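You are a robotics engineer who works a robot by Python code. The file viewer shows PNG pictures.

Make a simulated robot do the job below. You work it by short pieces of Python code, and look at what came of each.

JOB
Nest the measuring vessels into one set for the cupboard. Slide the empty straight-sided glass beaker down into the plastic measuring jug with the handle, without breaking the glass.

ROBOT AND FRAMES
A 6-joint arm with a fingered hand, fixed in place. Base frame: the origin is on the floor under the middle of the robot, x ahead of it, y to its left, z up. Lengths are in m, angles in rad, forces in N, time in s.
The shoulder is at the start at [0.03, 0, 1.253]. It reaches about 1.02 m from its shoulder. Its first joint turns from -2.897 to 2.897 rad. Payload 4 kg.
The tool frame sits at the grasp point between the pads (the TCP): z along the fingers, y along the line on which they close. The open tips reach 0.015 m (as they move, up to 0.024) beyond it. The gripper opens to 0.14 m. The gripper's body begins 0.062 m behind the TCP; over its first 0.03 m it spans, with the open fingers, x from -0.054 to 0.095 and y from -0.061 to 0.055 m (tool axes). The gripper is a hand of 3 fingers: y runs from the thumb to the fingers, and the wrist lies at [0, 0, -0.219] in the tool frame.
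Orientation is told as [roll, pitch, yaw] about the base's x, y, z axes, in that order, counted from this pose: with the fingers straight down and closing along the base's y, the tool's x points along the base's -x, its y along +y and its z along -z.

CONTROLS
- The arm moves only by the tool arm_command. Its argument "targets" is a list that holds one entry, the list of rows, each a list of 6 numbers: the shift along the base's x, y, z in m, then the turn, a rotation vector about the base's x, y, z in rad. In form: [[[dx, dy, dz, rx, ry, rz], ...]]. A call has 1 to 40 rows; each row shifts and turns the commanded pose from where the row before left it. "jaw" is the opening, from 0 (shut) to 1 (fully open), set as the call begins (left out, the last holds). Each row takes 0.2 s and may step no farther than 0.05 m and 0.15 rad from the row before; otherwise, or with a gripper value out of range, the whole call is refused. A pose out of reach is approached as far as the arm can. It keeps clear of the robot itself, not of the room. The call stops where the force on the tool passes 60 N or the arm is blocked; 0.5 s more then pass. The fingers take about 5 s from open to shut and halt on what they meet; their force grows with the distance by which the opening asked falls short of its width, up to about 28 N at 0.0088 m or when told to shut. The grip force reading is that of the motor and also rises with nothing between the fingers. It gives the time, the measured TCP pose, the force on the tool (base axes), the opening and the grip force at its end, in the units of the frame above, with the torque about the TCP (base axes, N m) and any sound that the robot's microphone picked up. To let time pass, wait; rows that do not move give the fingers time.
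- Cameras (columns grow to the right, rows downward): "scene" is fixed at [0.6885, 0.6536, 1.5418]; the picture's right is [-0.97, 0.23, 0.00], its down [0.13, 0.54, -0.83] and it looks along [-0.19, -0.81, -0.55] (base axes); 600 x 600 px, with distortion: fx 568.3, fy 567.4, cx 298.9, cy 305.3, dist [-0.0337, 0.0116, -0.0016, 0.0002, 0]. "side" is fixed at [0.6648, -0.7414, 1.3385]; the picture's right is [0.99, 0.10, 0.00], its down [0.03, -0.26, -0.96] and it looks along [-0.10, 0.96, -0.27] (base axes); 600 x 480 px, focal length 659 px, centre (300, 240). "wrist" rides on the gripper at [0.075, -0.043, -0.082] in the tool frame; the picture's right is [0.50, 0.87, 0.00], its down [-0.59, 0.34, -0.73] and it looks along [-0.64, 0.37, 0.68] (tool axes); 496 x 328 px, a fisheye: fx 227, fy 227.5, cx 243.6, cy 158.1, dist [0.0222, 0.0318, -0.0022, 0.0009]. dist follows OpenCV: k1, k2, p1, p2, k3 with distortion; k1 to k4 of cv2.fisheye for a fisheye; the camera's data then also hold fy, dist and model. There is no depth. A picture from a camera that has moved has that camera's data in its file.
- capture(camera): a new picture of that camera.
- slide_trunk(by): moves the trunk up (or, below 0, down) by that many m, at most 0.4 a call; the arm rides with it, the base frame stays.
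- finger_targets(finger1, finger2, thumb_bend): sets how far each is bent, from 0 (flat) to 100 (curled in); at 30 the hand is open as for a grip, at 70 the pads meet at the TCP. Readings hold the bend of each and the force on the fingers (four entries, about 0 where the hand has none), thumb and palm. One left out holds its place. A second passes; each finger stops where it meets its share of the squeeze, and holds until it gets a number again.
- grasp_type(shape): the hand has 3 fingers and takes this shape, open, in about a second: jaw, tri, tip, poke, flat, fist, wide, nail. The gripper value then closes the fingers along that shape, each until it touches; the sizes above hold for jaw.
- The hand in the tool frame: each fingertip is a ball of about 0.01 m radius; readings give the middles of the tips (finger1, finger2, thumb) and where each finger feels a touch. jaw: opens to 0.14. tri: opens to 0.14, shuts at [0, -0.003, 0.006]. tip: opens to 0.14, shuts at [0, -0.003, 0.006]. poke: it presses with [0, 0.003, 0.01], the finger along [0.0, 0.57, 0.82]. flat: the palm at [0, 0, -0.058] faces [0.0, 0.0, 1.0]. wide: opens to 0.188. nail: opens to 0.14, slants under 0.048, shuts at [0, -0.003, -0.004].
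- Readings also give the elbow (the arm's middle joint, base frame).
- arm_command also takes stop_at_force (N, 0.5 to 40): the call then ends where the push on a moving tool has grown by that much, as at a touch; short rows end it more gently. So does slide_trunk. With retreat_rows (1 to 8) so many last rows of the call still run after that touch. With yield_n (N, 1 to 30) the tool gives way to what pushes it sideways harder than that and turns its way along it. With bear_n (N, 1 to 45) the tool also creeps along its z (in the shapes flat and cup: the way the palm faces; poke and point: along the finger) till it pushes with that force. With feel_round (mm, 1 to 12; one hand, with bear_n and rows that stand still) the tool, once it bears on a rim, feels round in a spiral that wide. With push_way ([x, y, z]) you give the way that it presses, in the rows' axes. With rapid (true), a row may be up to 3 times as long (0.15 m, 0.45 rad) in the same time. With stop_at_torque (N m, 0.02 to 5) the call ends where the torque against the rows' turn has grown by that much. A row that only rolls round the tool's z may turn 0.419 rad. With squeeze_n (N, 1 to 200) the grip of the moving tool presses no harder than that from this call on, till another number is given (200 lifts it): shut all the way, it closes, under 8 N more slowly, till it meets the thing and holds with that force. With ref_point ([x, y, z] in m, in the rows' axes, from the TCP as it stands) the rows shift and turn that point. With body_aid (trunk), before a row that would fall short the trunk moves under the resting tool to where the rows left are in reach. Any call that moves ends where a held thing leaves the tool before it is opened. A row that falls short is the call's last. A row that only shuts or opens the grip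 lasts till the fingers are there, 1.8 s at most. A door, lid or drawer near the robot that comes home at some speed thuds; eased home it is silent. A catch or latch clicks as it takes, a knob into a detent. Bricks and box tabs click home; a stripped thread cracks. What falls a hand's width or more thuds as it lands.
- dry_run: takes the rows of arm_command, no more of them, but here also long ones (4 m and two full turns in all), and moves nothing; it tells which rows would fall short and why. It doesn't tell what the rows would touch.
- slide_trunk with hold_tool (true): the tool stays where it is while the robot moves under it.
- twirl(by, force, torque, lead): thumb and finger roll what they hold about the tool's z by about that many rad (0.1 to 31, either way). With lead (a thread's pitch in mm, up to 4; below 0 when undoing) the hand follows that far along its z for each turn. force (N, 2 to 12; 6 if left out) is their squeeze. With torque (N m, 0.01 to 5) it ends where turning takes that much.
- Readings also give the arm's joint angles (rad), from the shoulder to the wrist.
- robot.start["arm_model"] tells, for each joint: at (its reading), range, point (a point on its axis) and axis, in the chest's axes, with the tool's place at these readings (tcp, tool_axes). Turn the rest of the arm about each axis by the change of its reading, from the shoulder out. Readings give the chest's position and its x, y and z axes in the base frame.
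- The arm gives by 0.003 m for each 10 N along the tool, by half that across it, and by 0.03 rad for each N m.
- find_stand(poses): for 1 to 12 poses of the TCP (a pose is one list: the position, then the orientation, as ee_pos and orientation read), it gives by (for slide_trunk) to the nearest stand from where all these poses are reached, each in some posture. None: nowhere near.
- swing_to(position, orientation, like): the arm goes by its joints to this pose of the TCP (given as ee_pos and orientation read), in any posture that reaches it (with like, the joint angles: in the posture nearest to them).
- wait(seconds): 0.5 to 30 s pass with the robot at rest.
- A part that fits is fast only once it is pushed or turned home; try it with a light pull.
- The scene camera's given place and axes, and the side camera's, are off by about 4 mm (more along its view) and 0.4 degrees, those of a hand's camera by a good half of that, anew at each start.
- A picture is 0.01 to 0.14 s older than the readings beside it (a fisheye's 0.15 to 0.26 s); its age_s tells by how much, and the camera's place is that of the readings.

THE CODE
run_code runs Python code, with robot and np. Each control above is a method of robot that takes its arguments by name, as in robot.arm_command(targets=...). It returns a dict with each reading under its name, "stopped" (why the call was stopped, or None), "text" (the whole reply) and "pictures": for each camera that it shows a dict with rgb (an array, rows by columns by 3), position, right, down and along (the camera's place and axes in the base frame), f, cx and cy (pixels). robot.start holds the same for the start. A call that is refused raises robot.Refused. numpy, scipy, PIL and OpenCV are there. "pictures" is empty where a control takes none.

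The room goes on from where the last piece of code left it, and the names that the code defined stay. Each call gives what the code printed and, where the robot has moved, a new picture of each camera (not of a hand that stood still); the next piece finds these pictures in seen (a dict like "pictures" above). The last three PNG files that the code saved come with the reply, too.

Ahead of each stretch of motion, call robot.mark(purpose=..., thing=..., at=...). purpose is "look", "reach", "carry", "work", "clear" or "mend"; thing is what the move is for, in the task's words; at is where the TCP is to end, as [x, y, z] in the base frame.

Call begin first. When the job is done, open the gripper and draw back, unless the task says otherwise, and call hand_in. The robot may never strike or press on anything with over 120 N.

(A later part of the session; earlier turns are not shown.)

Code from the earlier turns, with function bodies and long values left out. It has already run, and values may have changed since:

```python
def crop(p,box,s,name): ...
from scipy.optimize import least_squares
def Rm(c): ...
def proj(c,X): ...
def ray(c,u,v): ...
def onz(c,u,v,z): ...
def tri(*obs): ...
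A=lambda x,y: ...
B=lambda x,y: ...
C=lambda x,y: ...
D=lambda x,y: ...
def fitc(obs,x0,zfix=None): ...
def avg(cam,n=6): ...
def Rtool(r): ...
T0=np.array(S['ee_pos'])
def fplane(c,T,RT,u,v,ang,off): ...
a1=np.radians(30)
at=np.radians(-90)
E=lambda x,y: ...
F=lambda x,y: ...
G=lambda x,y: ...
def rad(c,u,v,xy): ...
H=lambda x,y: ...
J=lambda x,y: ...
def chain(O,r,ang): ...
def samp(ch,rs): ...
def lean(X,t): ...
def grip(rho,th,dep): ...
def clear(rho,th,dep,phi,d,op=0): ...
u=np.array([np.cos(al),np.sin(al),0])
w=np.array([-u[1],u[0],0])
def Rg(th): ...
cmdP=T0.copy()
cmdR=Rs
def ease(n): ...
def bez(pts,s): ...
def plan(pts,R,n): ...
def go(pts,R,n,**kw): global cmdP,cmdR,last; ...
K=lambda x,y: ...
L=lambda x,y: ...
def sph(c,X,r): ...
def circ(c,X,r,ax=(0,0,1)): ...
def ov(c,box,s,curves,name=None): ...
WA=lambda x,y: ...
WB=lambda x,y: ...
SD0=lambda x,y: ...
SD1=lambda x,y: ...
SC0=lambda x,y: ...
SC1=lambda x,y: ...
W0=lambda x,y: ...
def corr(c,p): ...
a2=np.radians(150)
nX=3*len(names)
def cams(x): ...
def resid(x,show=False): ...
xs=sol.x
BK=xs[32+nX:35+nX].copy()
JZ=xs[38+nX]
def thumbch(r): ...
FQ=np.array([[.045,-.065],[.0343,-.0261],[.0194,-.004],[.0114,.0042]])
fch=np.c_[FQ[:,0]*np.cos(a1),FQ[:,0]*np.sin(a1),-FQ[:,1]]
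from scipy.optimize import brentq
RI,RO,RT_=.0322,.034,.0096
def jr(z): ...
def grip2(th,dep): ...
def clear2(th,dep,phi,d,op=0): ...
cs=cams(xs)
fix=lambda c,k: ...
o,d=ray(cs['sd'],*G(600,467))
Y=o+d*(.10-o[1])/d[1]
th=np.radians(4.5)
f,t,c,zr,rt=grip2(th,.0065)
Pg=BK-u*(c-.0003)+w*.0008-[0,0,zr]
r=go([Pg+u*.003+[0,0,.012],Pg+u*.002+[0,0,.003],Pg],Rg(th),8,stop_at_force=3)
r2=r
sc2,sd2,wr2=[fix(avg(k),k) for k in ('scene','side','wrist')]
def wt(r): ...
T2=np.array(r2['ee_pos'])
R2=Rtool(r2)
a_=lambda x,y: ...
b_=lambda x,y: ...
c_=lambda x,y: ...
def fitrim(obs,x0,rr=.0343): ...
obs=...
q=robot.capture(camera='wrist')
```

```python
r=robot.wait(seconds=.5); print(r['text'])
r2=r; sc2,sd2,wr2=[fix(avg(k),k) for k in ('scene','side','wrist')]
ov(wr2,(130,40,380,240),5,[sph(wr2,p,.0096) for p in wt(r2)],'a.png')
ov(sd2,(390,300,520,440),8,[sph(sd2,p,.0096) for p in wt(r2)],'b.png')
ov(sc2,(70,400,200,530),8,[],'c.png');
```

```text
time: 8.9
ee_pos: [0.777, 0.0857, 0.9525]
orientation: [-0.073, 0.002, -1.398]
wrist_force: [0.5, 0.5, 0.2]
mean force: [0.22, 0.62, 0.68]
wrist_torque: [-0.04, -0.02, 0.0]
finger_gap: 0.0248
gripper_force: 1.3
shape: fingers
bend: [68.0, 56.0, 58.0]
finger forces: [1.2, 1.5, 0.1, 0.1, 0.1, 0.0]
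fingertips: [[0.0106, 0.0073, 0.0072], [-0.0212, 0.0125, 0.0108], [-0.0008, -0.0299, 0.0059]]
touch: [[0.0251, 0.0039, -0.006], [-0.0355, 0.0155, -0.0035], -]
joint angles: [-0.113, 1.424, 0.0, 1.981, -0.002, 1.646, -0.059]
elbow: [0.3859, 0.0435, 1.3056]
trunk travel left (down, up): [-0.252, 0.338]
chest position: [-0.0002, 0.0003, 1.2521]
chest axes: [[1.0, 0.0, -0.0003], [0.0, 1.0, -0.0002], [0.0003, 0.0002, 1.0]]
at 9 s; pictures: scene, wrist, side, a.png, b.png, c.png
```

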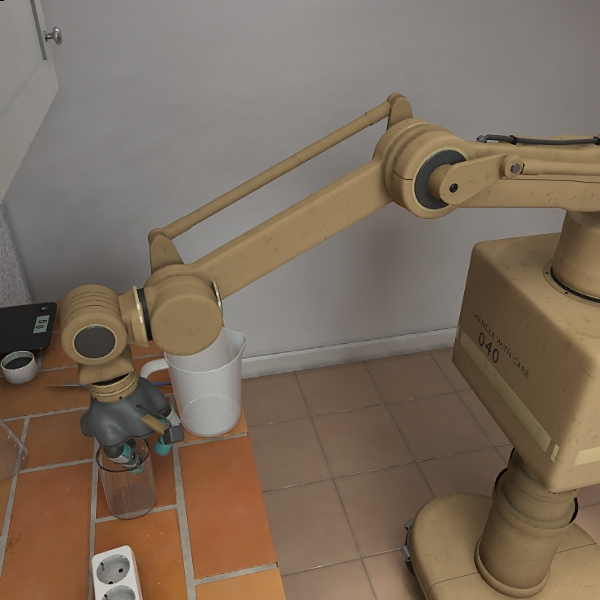

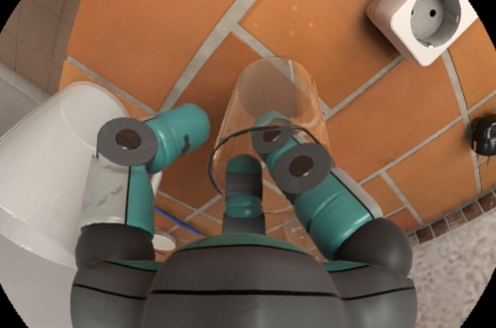

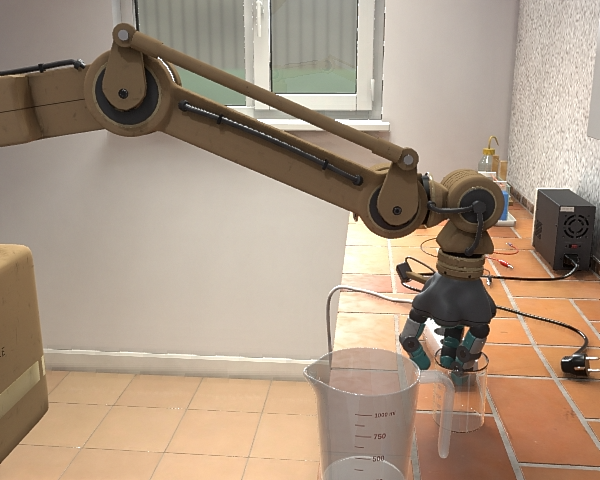

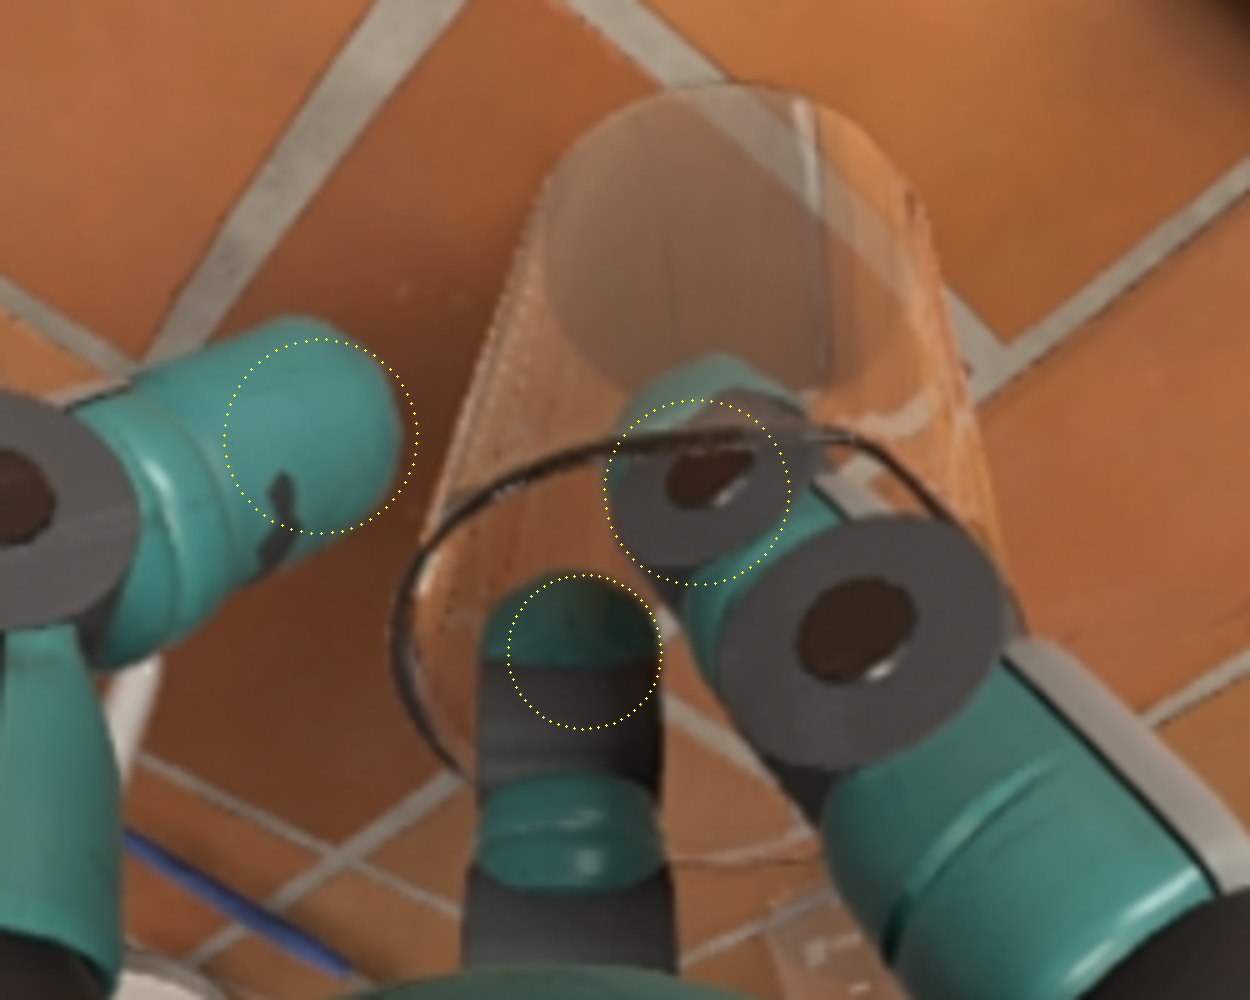

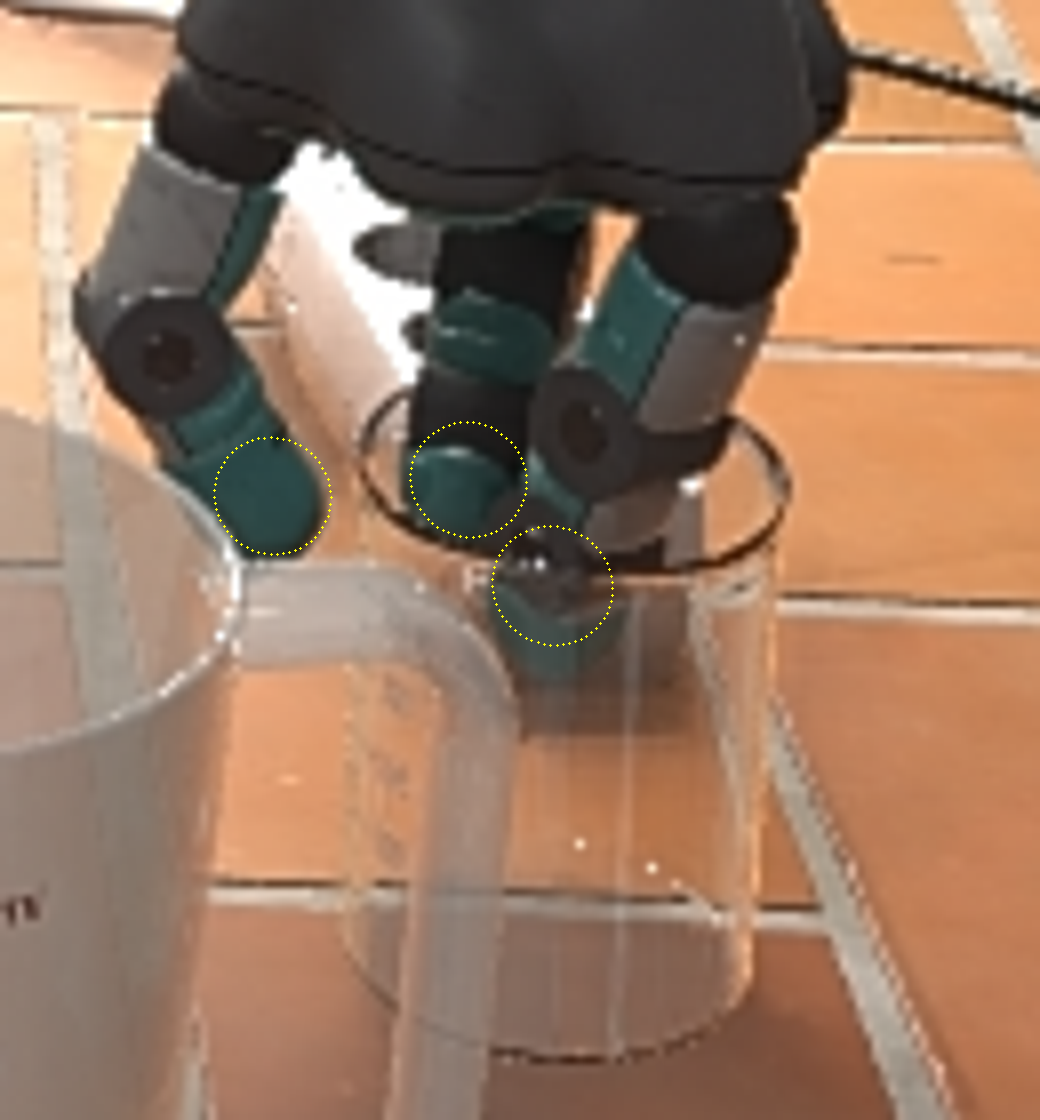

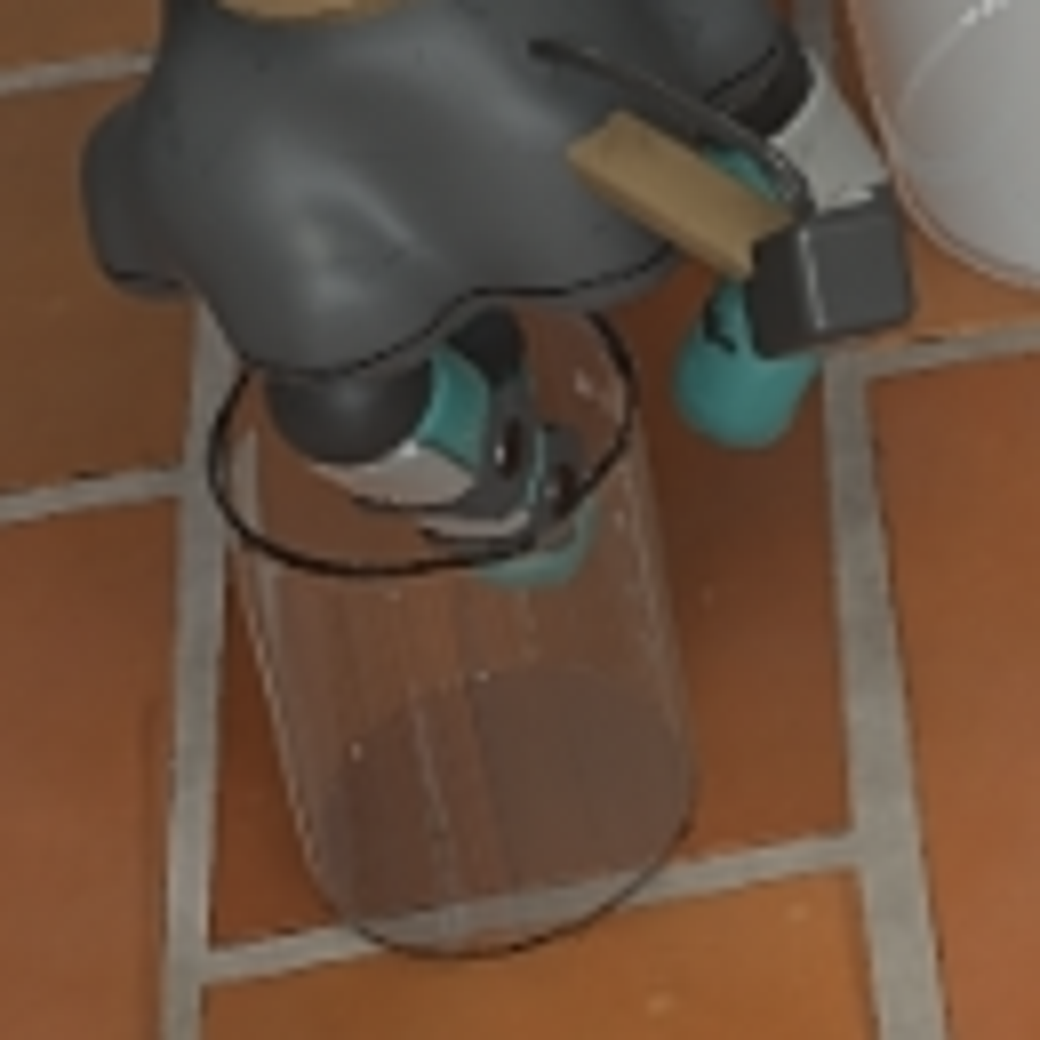

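```python
robot.mark(purpose='mend',thing='glass beaker',at=list(r['ee_pos']))
r=robot.finger_targets(finger1=70,finger2=70,thumb_bend=48); print(r['text'])
r=robot.wait(seconds=1.0); print(r['text'])
def snap(r):
    global sc2,sd2,wr2,T2,R2
    T2=np.array(r['ee_pos']);R2=Rtool(r)
    sc2,sd2,wr2=[fix(avg(k),k) for k in ('scene','side','wrist')]
snap(r)
ov(wr2,(80,40,360,240),5,[sph(wr2,p,.0096) for p in wt(r)]+[circ(wr2,BK,.0343)],'a.png')
ov(sd2,(390,300,520,440),8,[sph(sd2,p,.0096) for p in wt(r)]+[circ(sd2,BK,.0343)],'b.png')
ov(sc2,(70,400,200,530),8,[circ(sc2,BK,.0343)],'c.png');
```

```text
time: 9.8
ee_pos: [0.7771, 0.0855, 0.9521]
orientation: [-0.076, 0.002, -1.399]
wrist_force: [0.7, -0.5, 0.1]
mean force: [0.17, 0.26, 0.41]
wrist_torque: [-0.01, -0.01, -0.01]
finger_gap: 0.0391
gripper_force: 0.5
shape: fingers
bend: [72.0, 67.0, 48.0]
finger forces: [0.2, 0.1, 0.1, 0.0, 0.1, 0.0]
fingertips: [[0.0085, 0.0049, 0.0041], [-0.0132, 0.0065, 0.0082], [-0.0003, -0.0493, 0.0061]]
joint angles: [-0.113, 1.426, 0.0, 1.981, -0.002, 1.646, -0.059]
elbow: [0.3903, 0.0411, 1.3028]
trunk travel left (down, up): [-0.252, 0.338]
chest position: [-0.0001, 0.0002, 1.2521]
chest axes: [[1.0, 0.0, -0.0004], [0.0, 1.0, -0.0001], [0.0004, 0.0001, 1.0]]
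time: 10.8
ee_pos: [0.777, 0.0856, 0.9521]
orientation: [-0.076, 0.002, -1.399]
wrist_force: [0.5, 0.8, 0.4]
mean force: [-0.21, -0.05, 0.05]
wrist_torque: [0.03, 0.0, 0.05]
finger_gap: 0.0397
gripper_force: 0.2
shape: fingers
bend: [70.0, 68.0, 48.0]
finger forces: [0.1, 0.0, 0.0, 0.0, 0.0, 0.0]
fingertips: [[0.0087, 0.0048, 0.0068], [-0.0121, 0.0072, 0.0065], [-0.0003, -0.0493, 0.0061]]
joint angles: [-0.113, 1.426, 0.0, 1.981, 0.0, 1.646, -0.059]
elbow: [0.3903, 0.0411, 1.3028]
trunk travel left (down, up): [-0.252, 0.338]
chest position: [-0.0001, 0.0002, 1.2521]
chest axes: [[1.0, 0.0, -0.0004], [0.0, 1.0, -0.0001], [0.0004, 0.0001, 1.0]]
at 11 s; pictures: scene, wrist, side, a.png, b.png, c.png
```

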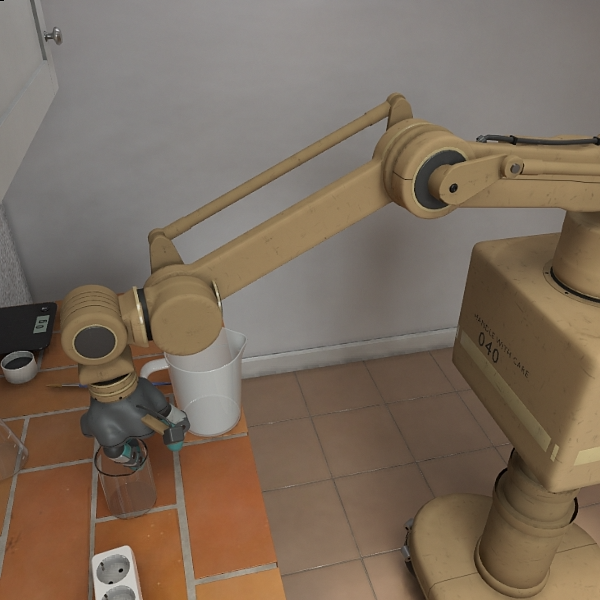

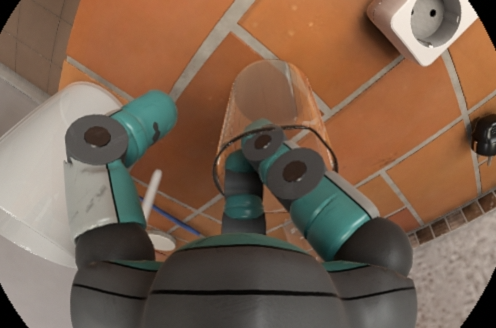

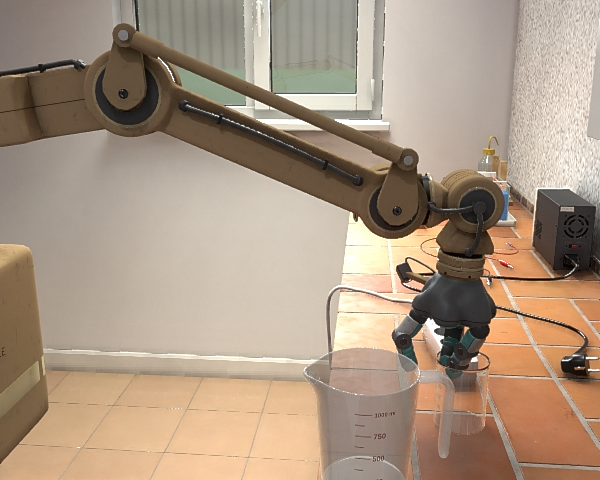

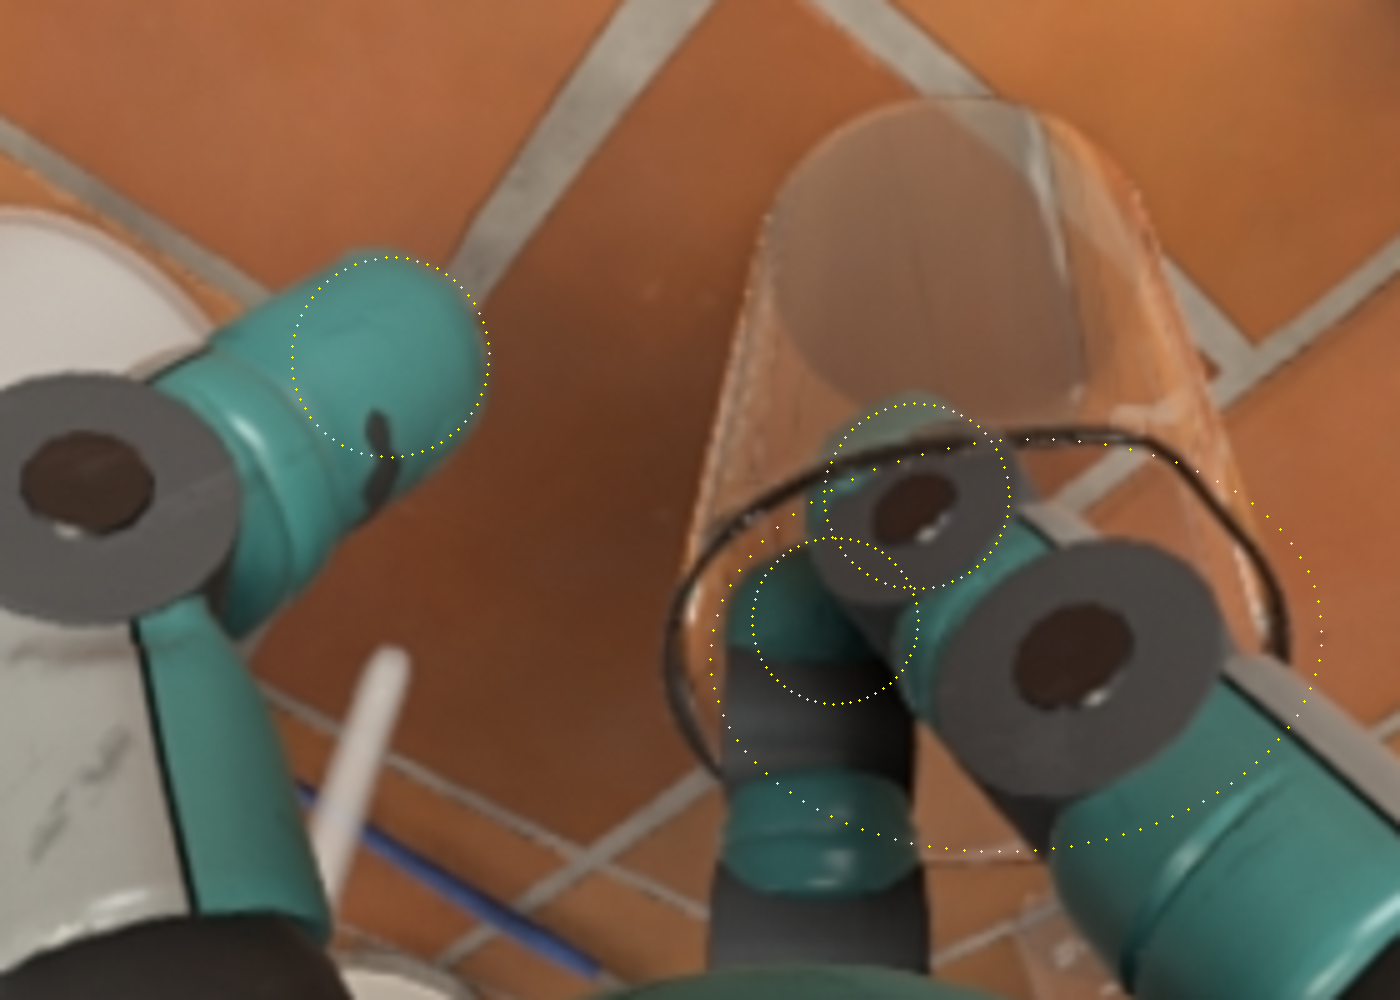

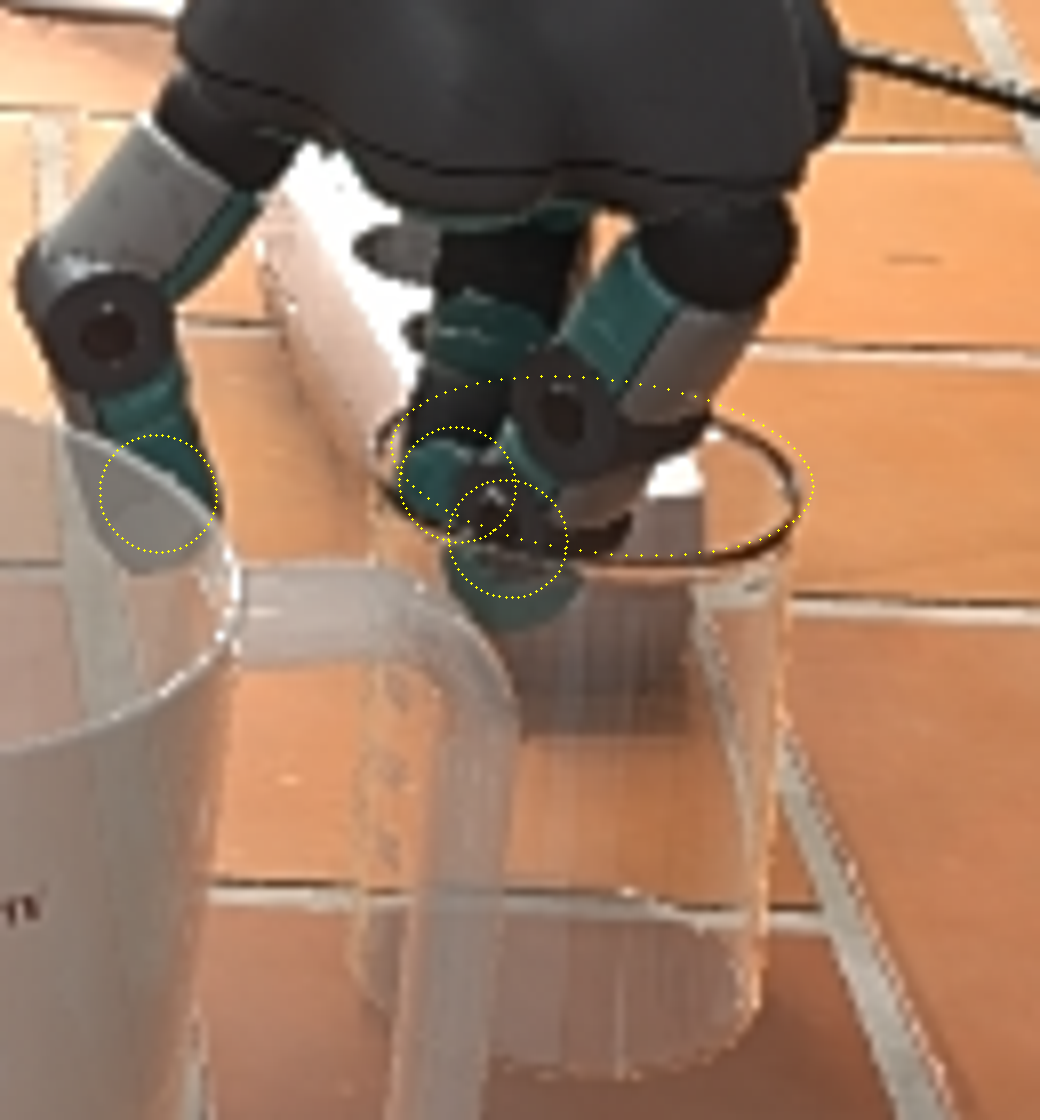

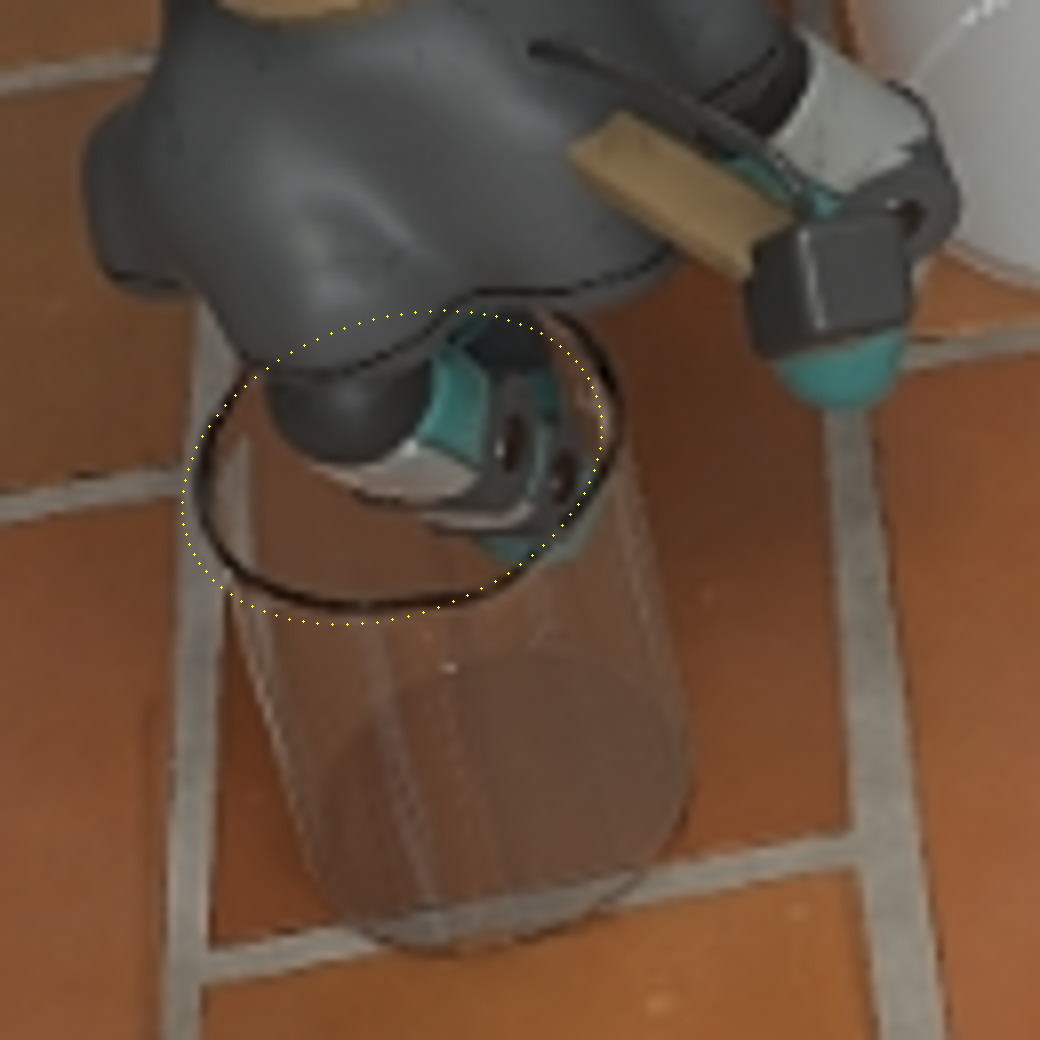

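```python
a_=lambda x,y:(80+x/5-.5,40+y/5-.5)
obs=[(wr2,[a_(*p) for p in [(718,770),(685,715),(674,650),(695,575),(750,515),(830,472),(1270,590),(1280,650),(980,861)]]),
     (sd2,[b_(*p) for p in [(378,450),(395,497),(435,527),(640,564),(720,559),(775,535),(797,490),(770,442)]]),
     (sc2,[c_(*p) for p in [(570,318),(605,355),(617,415),(202,490),(215,430),(230,560),(300,598),(370,607)]])]
bp,e=fitrim(obs,[*BK,0,0]); print(bp,e)
print('in tool',R2.T@(bp[:3]-T2))
print('thumb j2',fplane(wr2,T2,R2,*a_(87,483),at,.0115),'f1',fplane(wr2,T2,R2,*a_(1074,655),a1,.0115),fplane(wr2,T2,R2,*a_(915,508),a1,.0104))
print(cmdP,cmdR.as_euler('xyz'))
```

```text
[ 0.7994  0.0839  0.9531 -0.0162  0.0158] [ 0.5 -0.2 -0.5  0.1  0.1 -0.2  0.1  0.2  0.4  0.1  0.2  0.5  0.1  0.6
  0.3 -0.5  0.4  0.6  0.5 -0.  -0.3 -0.5  0.2  0.1  0.3]
in tool [-0.0056  0.0217 -0.0027]
thumb j2 [ 0.0639 -0.0311] f1 [ 0.0258 -0.0294] [ 0.014  -0.0067]
[0.7766 0.0855 0.9526] [-0.075  0.005 -1.397]
at 11 s; pictures: none, as the robot has not moved
```

```python
BK=np.array([.7994,.0839,.9533])
Pg=BK-u*.0248+w*.002; Pg[2]=.9514; print(Pg)
robot.mark(purpose='reach',thing='glass beaker',at=Pg.tolist())
r=go([Pg],Rg(th),3,squeeze_n=12)
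r=robot.finger_targets(thumb_bend=72); print(r['text'])
r=robot.wait(seconds=.8); print(r['text'])
snap(r)
ov(wr2,(80,40,360,240),5,[sph(wr2,p,.0096) for p in wt(r)]+[circ(wr2,BK,.0343)],'a.png')
ov(sd2,(390,300,520,440),8,[sph(sd2,p,.0096) for p in wt(r)]+[circ(sd2,BK,.0343)],'b.png')
ov(sc2,(70,400,200,530),8,[circ(sc2,BK,.0343)],'c.png');
```

```text
[0.7746 0.0817 0.9514]
time: 11.7
ee_pos: [0.7757, 0.0811, 0.9505]
orientation: [-0.081, -0.003, -1.407]
wrist_force: [-0.2, 0.2, 0.1]
wrist_torque: [0.02, 0.05, 0.03]
finger_gap: 0.0397
gripper_force: 0.5
shape: fingers
bend: [71.0, 70.0, 48.0]
finger forces: [0.0, 0.3, 0.1, 0.1, 0.0, 0.0]
fingertips: [[0.0089, 0.005, 0.005], [-0.0094, 0.006, 0.0058], [-0.0003, -0.0493, 0.0061]]
joint angles: [-0.11, 1.417, 0.0, 1.993, -0.009, 1.649, -0.054]
elbow: [0.3888, 0.0389, 1.3078]
joints allow a turn about the tool's z of: [2.967, -2.967]
trunk travel left (down, up): [-0.252, 0.338]
chest position: [-0.0001, 0.0002, 1.2521]
chest axes: [[1.0, 0.0, -0.0004], [0.0, 1.0, -0.0001], [0.0004, 0.0001, 1.0]]
time: 13.0
ee_pos: [0.7758, 0.0812, 0.9507]
orientation: [-0.081, -0.005, -1.407]
wrist_force: [0.2, -0.2, 0.3]
mean force: [0.21, 0.43, 0.11]
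wrist_torque: [-0.02, 0.01, 0.02]
finger_gap: 0.0253
gripper_force: 0.2
shape: fingers
bend: [71.0, 70.0, 67.0]
finger forces: [0.0, 0.3, 0.0, 0.1, 0.0, 0.0]
fingertips: [[0.0085, 0.0055, 0.0052], [-0.0094, 0.006, 0.0058], [0.0005, -0.0339, 0.0112]]
joint angles: [-0.11, 1.419, 0.0, 1.993, -0.009, 1.649, -0.054]
elbow: [0.3888, 0.0389, 1.3078]
trunk travel left (down, up): [-0.252, 0.338]
chest position: [-0.0001, 0.0003, 1.2521]
chest axes: [[1.0, 0.0, -0.0004], [0.0, 1.0, -0.0001], [0.0004, 0.0001, 1.0]]
time: 13.8
ee_pos: [0.7758, 0.0812, 0.9507]
orientation: [-0.081, -0.005, -1.407]
wrist_force: [0.8, 0.9, -1.6]
mean force: [-0.05, 0.33, 0.14]
wrist_torque: [-0.02, 0.02, 0.01]
finger_gap: 0.0128
gripper_force: 0.1
shape: fingers
bend: [71.0, 70.0, 71.0]
finger forces: [0.0, 0.3, 0.0, 0.0, 0.1, 0.0]
fingertips: [[0.0085, 0.0055, 0.0052], [-0.0094, 0.006, 0.0058], [0.0005, -0.0222, 0.0092]]
touch: [-, [-0.0253, 0.0031, -0.0042], -]
joint angles: [-0.11, 1.419, 0.0, 1.993, -0.009, 1.649, -0.054]
elbow: [0.3888, 0.0389, 1.3078]
trunk travel left (down, up): [-0.252, 0.338]
chest position: [-0.0001, 0.0003, 1.2521]
chest axes: [[1.0, 0.0, -0.0004], [0.0, 1.0, -0.0001], [0.0004, 0.0001, 1.0]]
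at 14 s; pictures: scene, wrist, side, a.png, b.png, c.png
```

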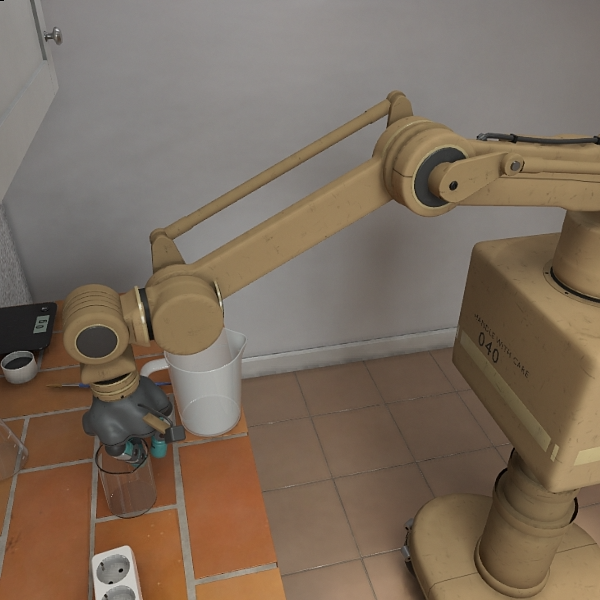

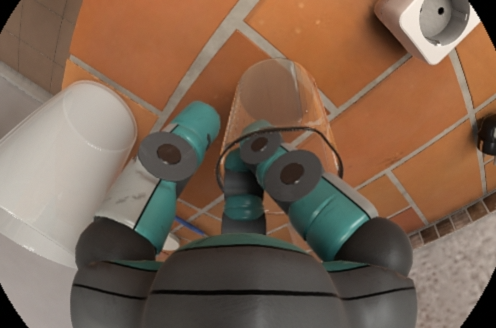

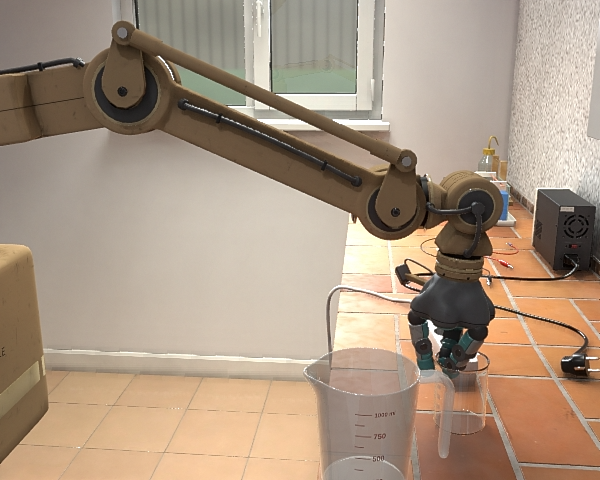

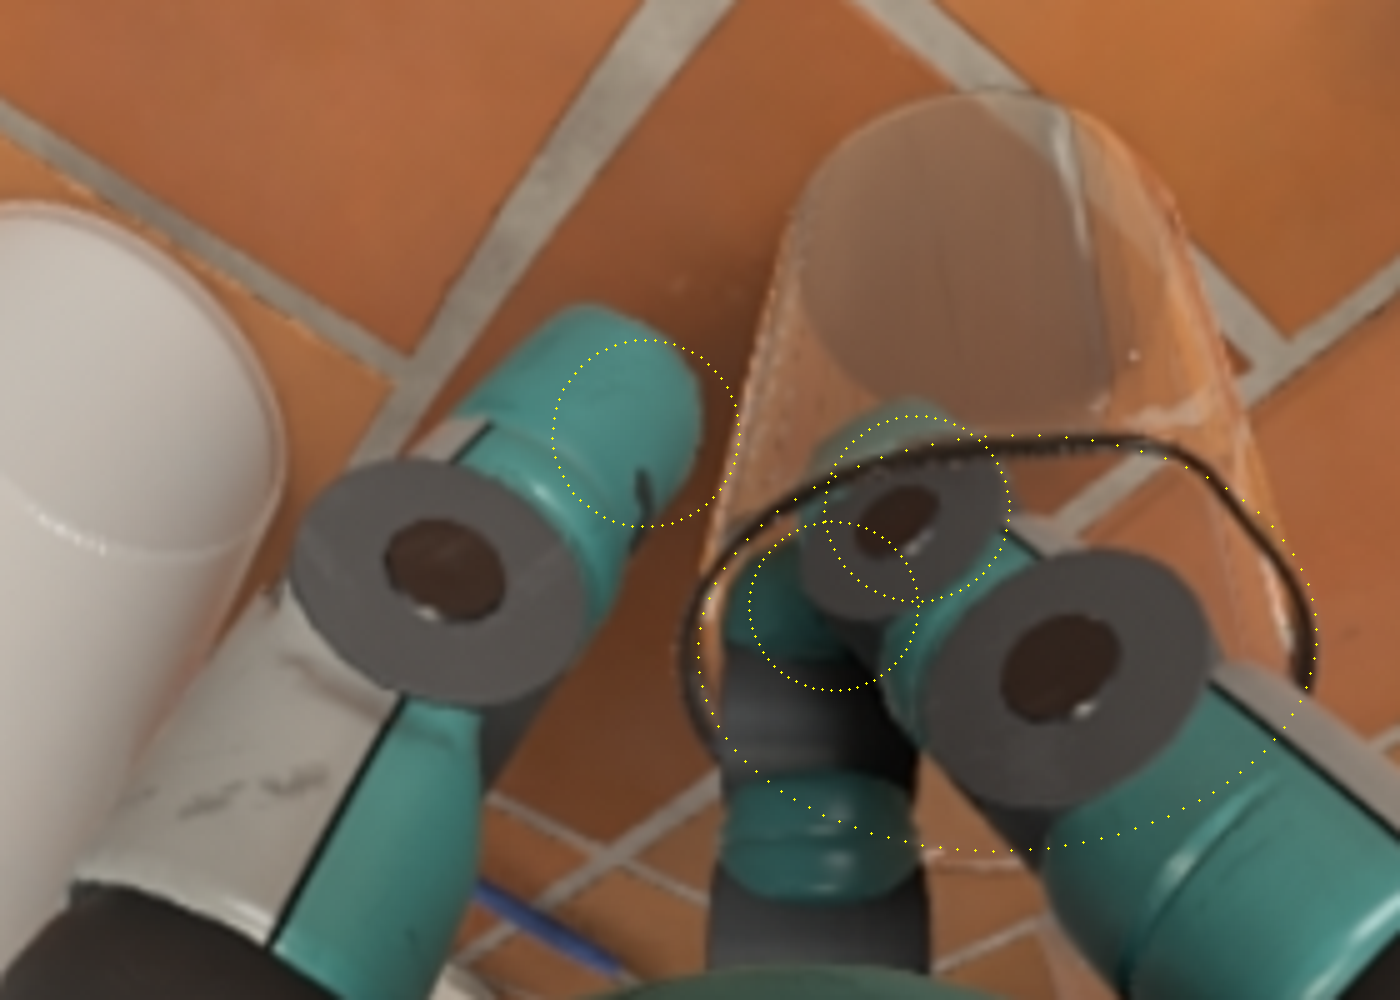

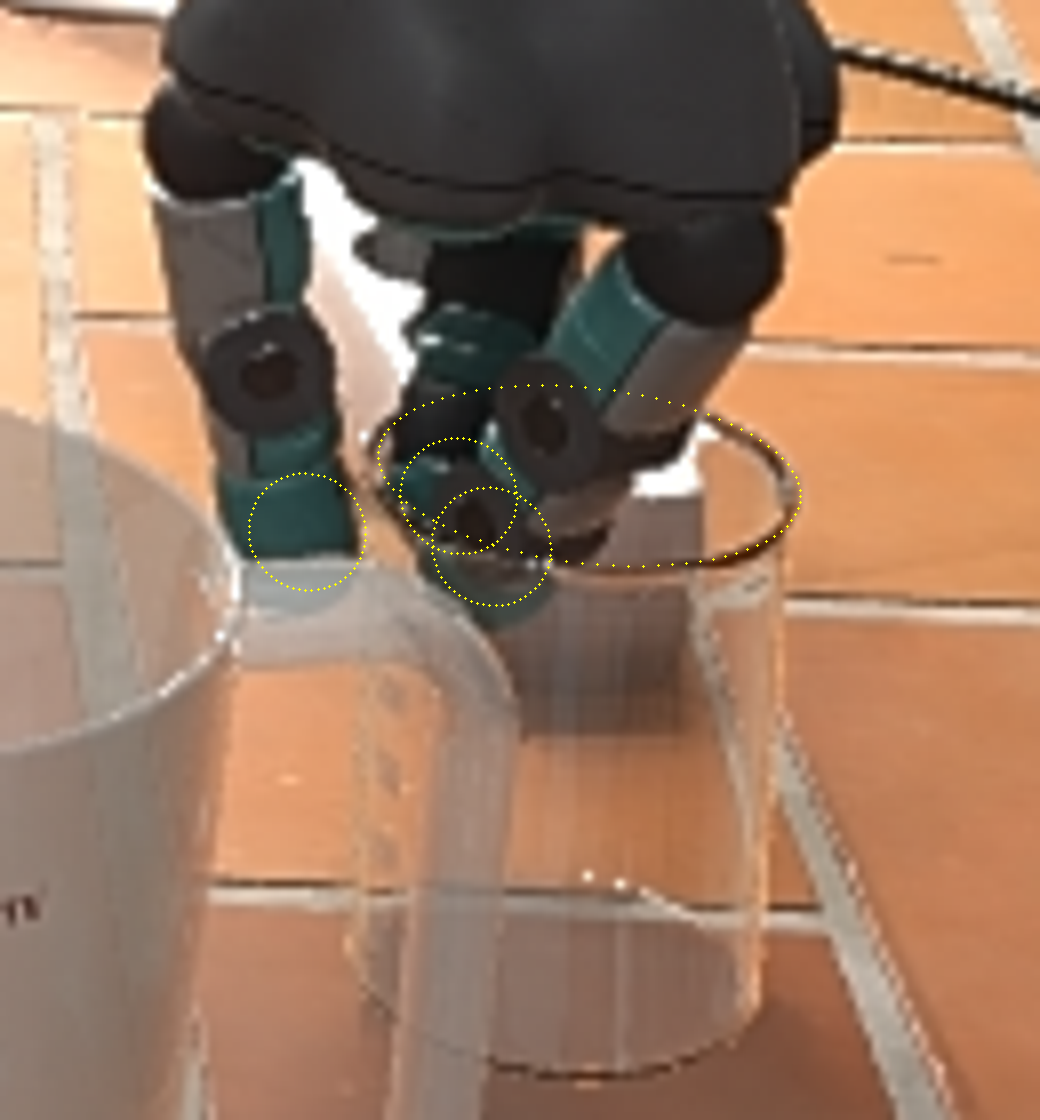

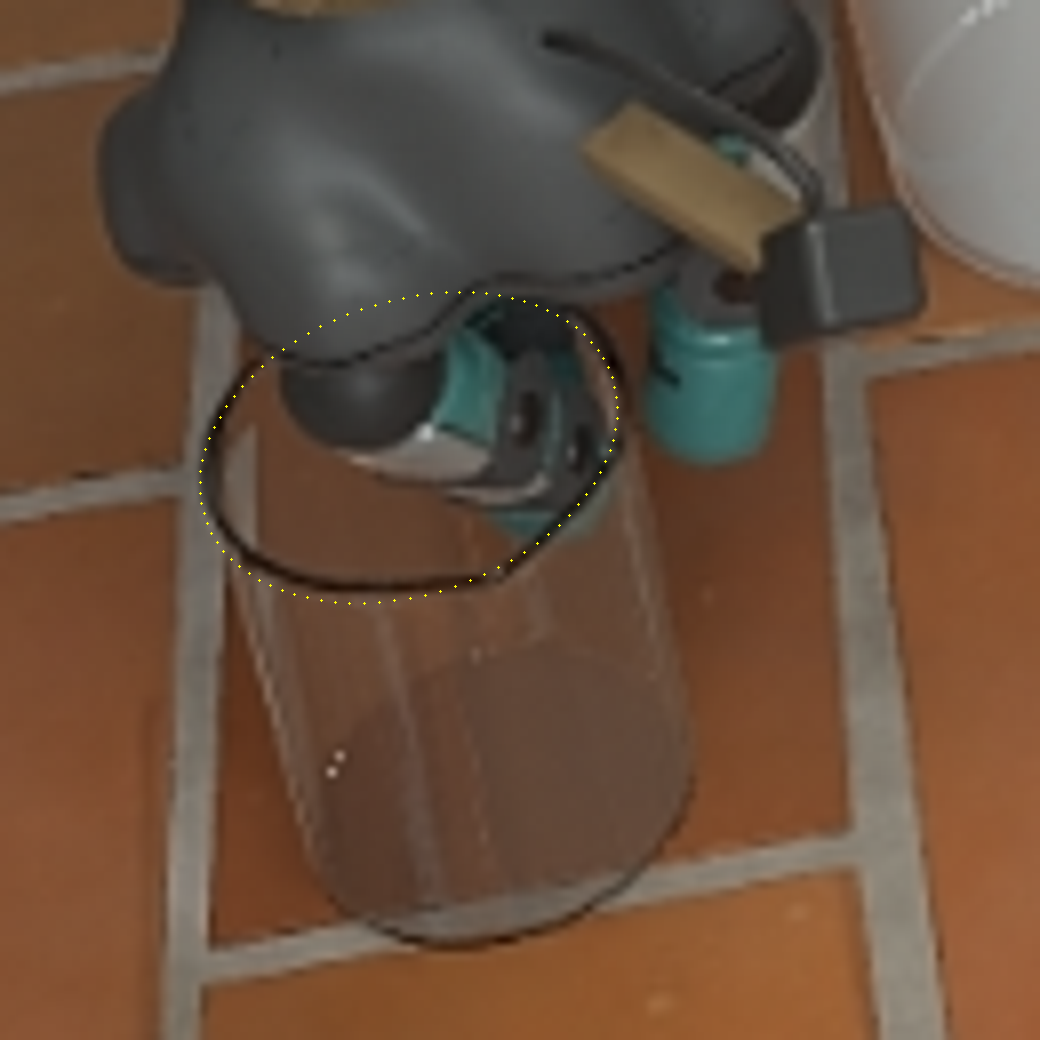

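```python
def brief(r): print({k:(np.round(r[k],4).tolist() if k in r and k!='touch' else r.get(k)) for k in ('time','ee_pos','mean force','finger_gap','gripper_force','bend','finger forces','fingertips','touch')})
for i in range(2):
    r=robot.wait(seconds=.7); brief(r)
snap(r)
ov(wr2,(80,40,360,240),5,[sph(wr2,p,.0096) for p in wt(r)]+[circ(wr2,BK,.0343)],'a.png')
ov(sd2,(390,300,520,440),8,[sph(sd2,p,.0096) for p in wt(r)]+[circ(sd2,BK,.0343)],'b.png')
ov(sc2,(70,400,200,530),8,[circ(sc2,BK,.0343)],'c.png');
```

```text
{'time': 14.5, 'ee_pos': [0.7758, 0.0811, 0.9503], 'mean force': [0.15, 0.24, 0.17], 'finger_gap': 0.007, 'gripper_force': 11.3, 'bend': [71.0, 70.0, 70.0], 'finger forces': [6.0, 5.1, 0.0, 0.0, 11.4, 0.1], 'fingertips': [[0.0085, 0.0055, 0.0052], [-0.0089, 0.005, 0.0062], [0.0003, -0.0161, 0.0082]], 'touch': [[0.0185, 0.0011, -0.0049], [-0.025, 0.0028, -0.0041], [-0.001, -0.0079, 0.007]]}
{'time': 15.2, 'ee_pos': [0.7758, 0.0811, 0.9503], 'mean force': [0.33, 0.11, -0.04], 'finger_gap': 0.0068, 'gripper_force': 12.2, 'bend': [71.0, 70.0, 71.0], 'finger forces': [6.0, 5.3, 0.0, 0.1, 12.1, 0.0], 'fingertips': [[0.0085, 0.0055, 0.0052], [-0.0089, 0.005, 0.0062], [0.0003, -0.0161, 0.0082]], 'touch': [[0.0197, 0.0009, -0.0052], [-0.0252, 0.0023, -0.0056], [-0.0011, -0.0075, 0.0073]]}
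at 15 s; pictures: scene, wrist, side, a.png, b.png, c.png
```

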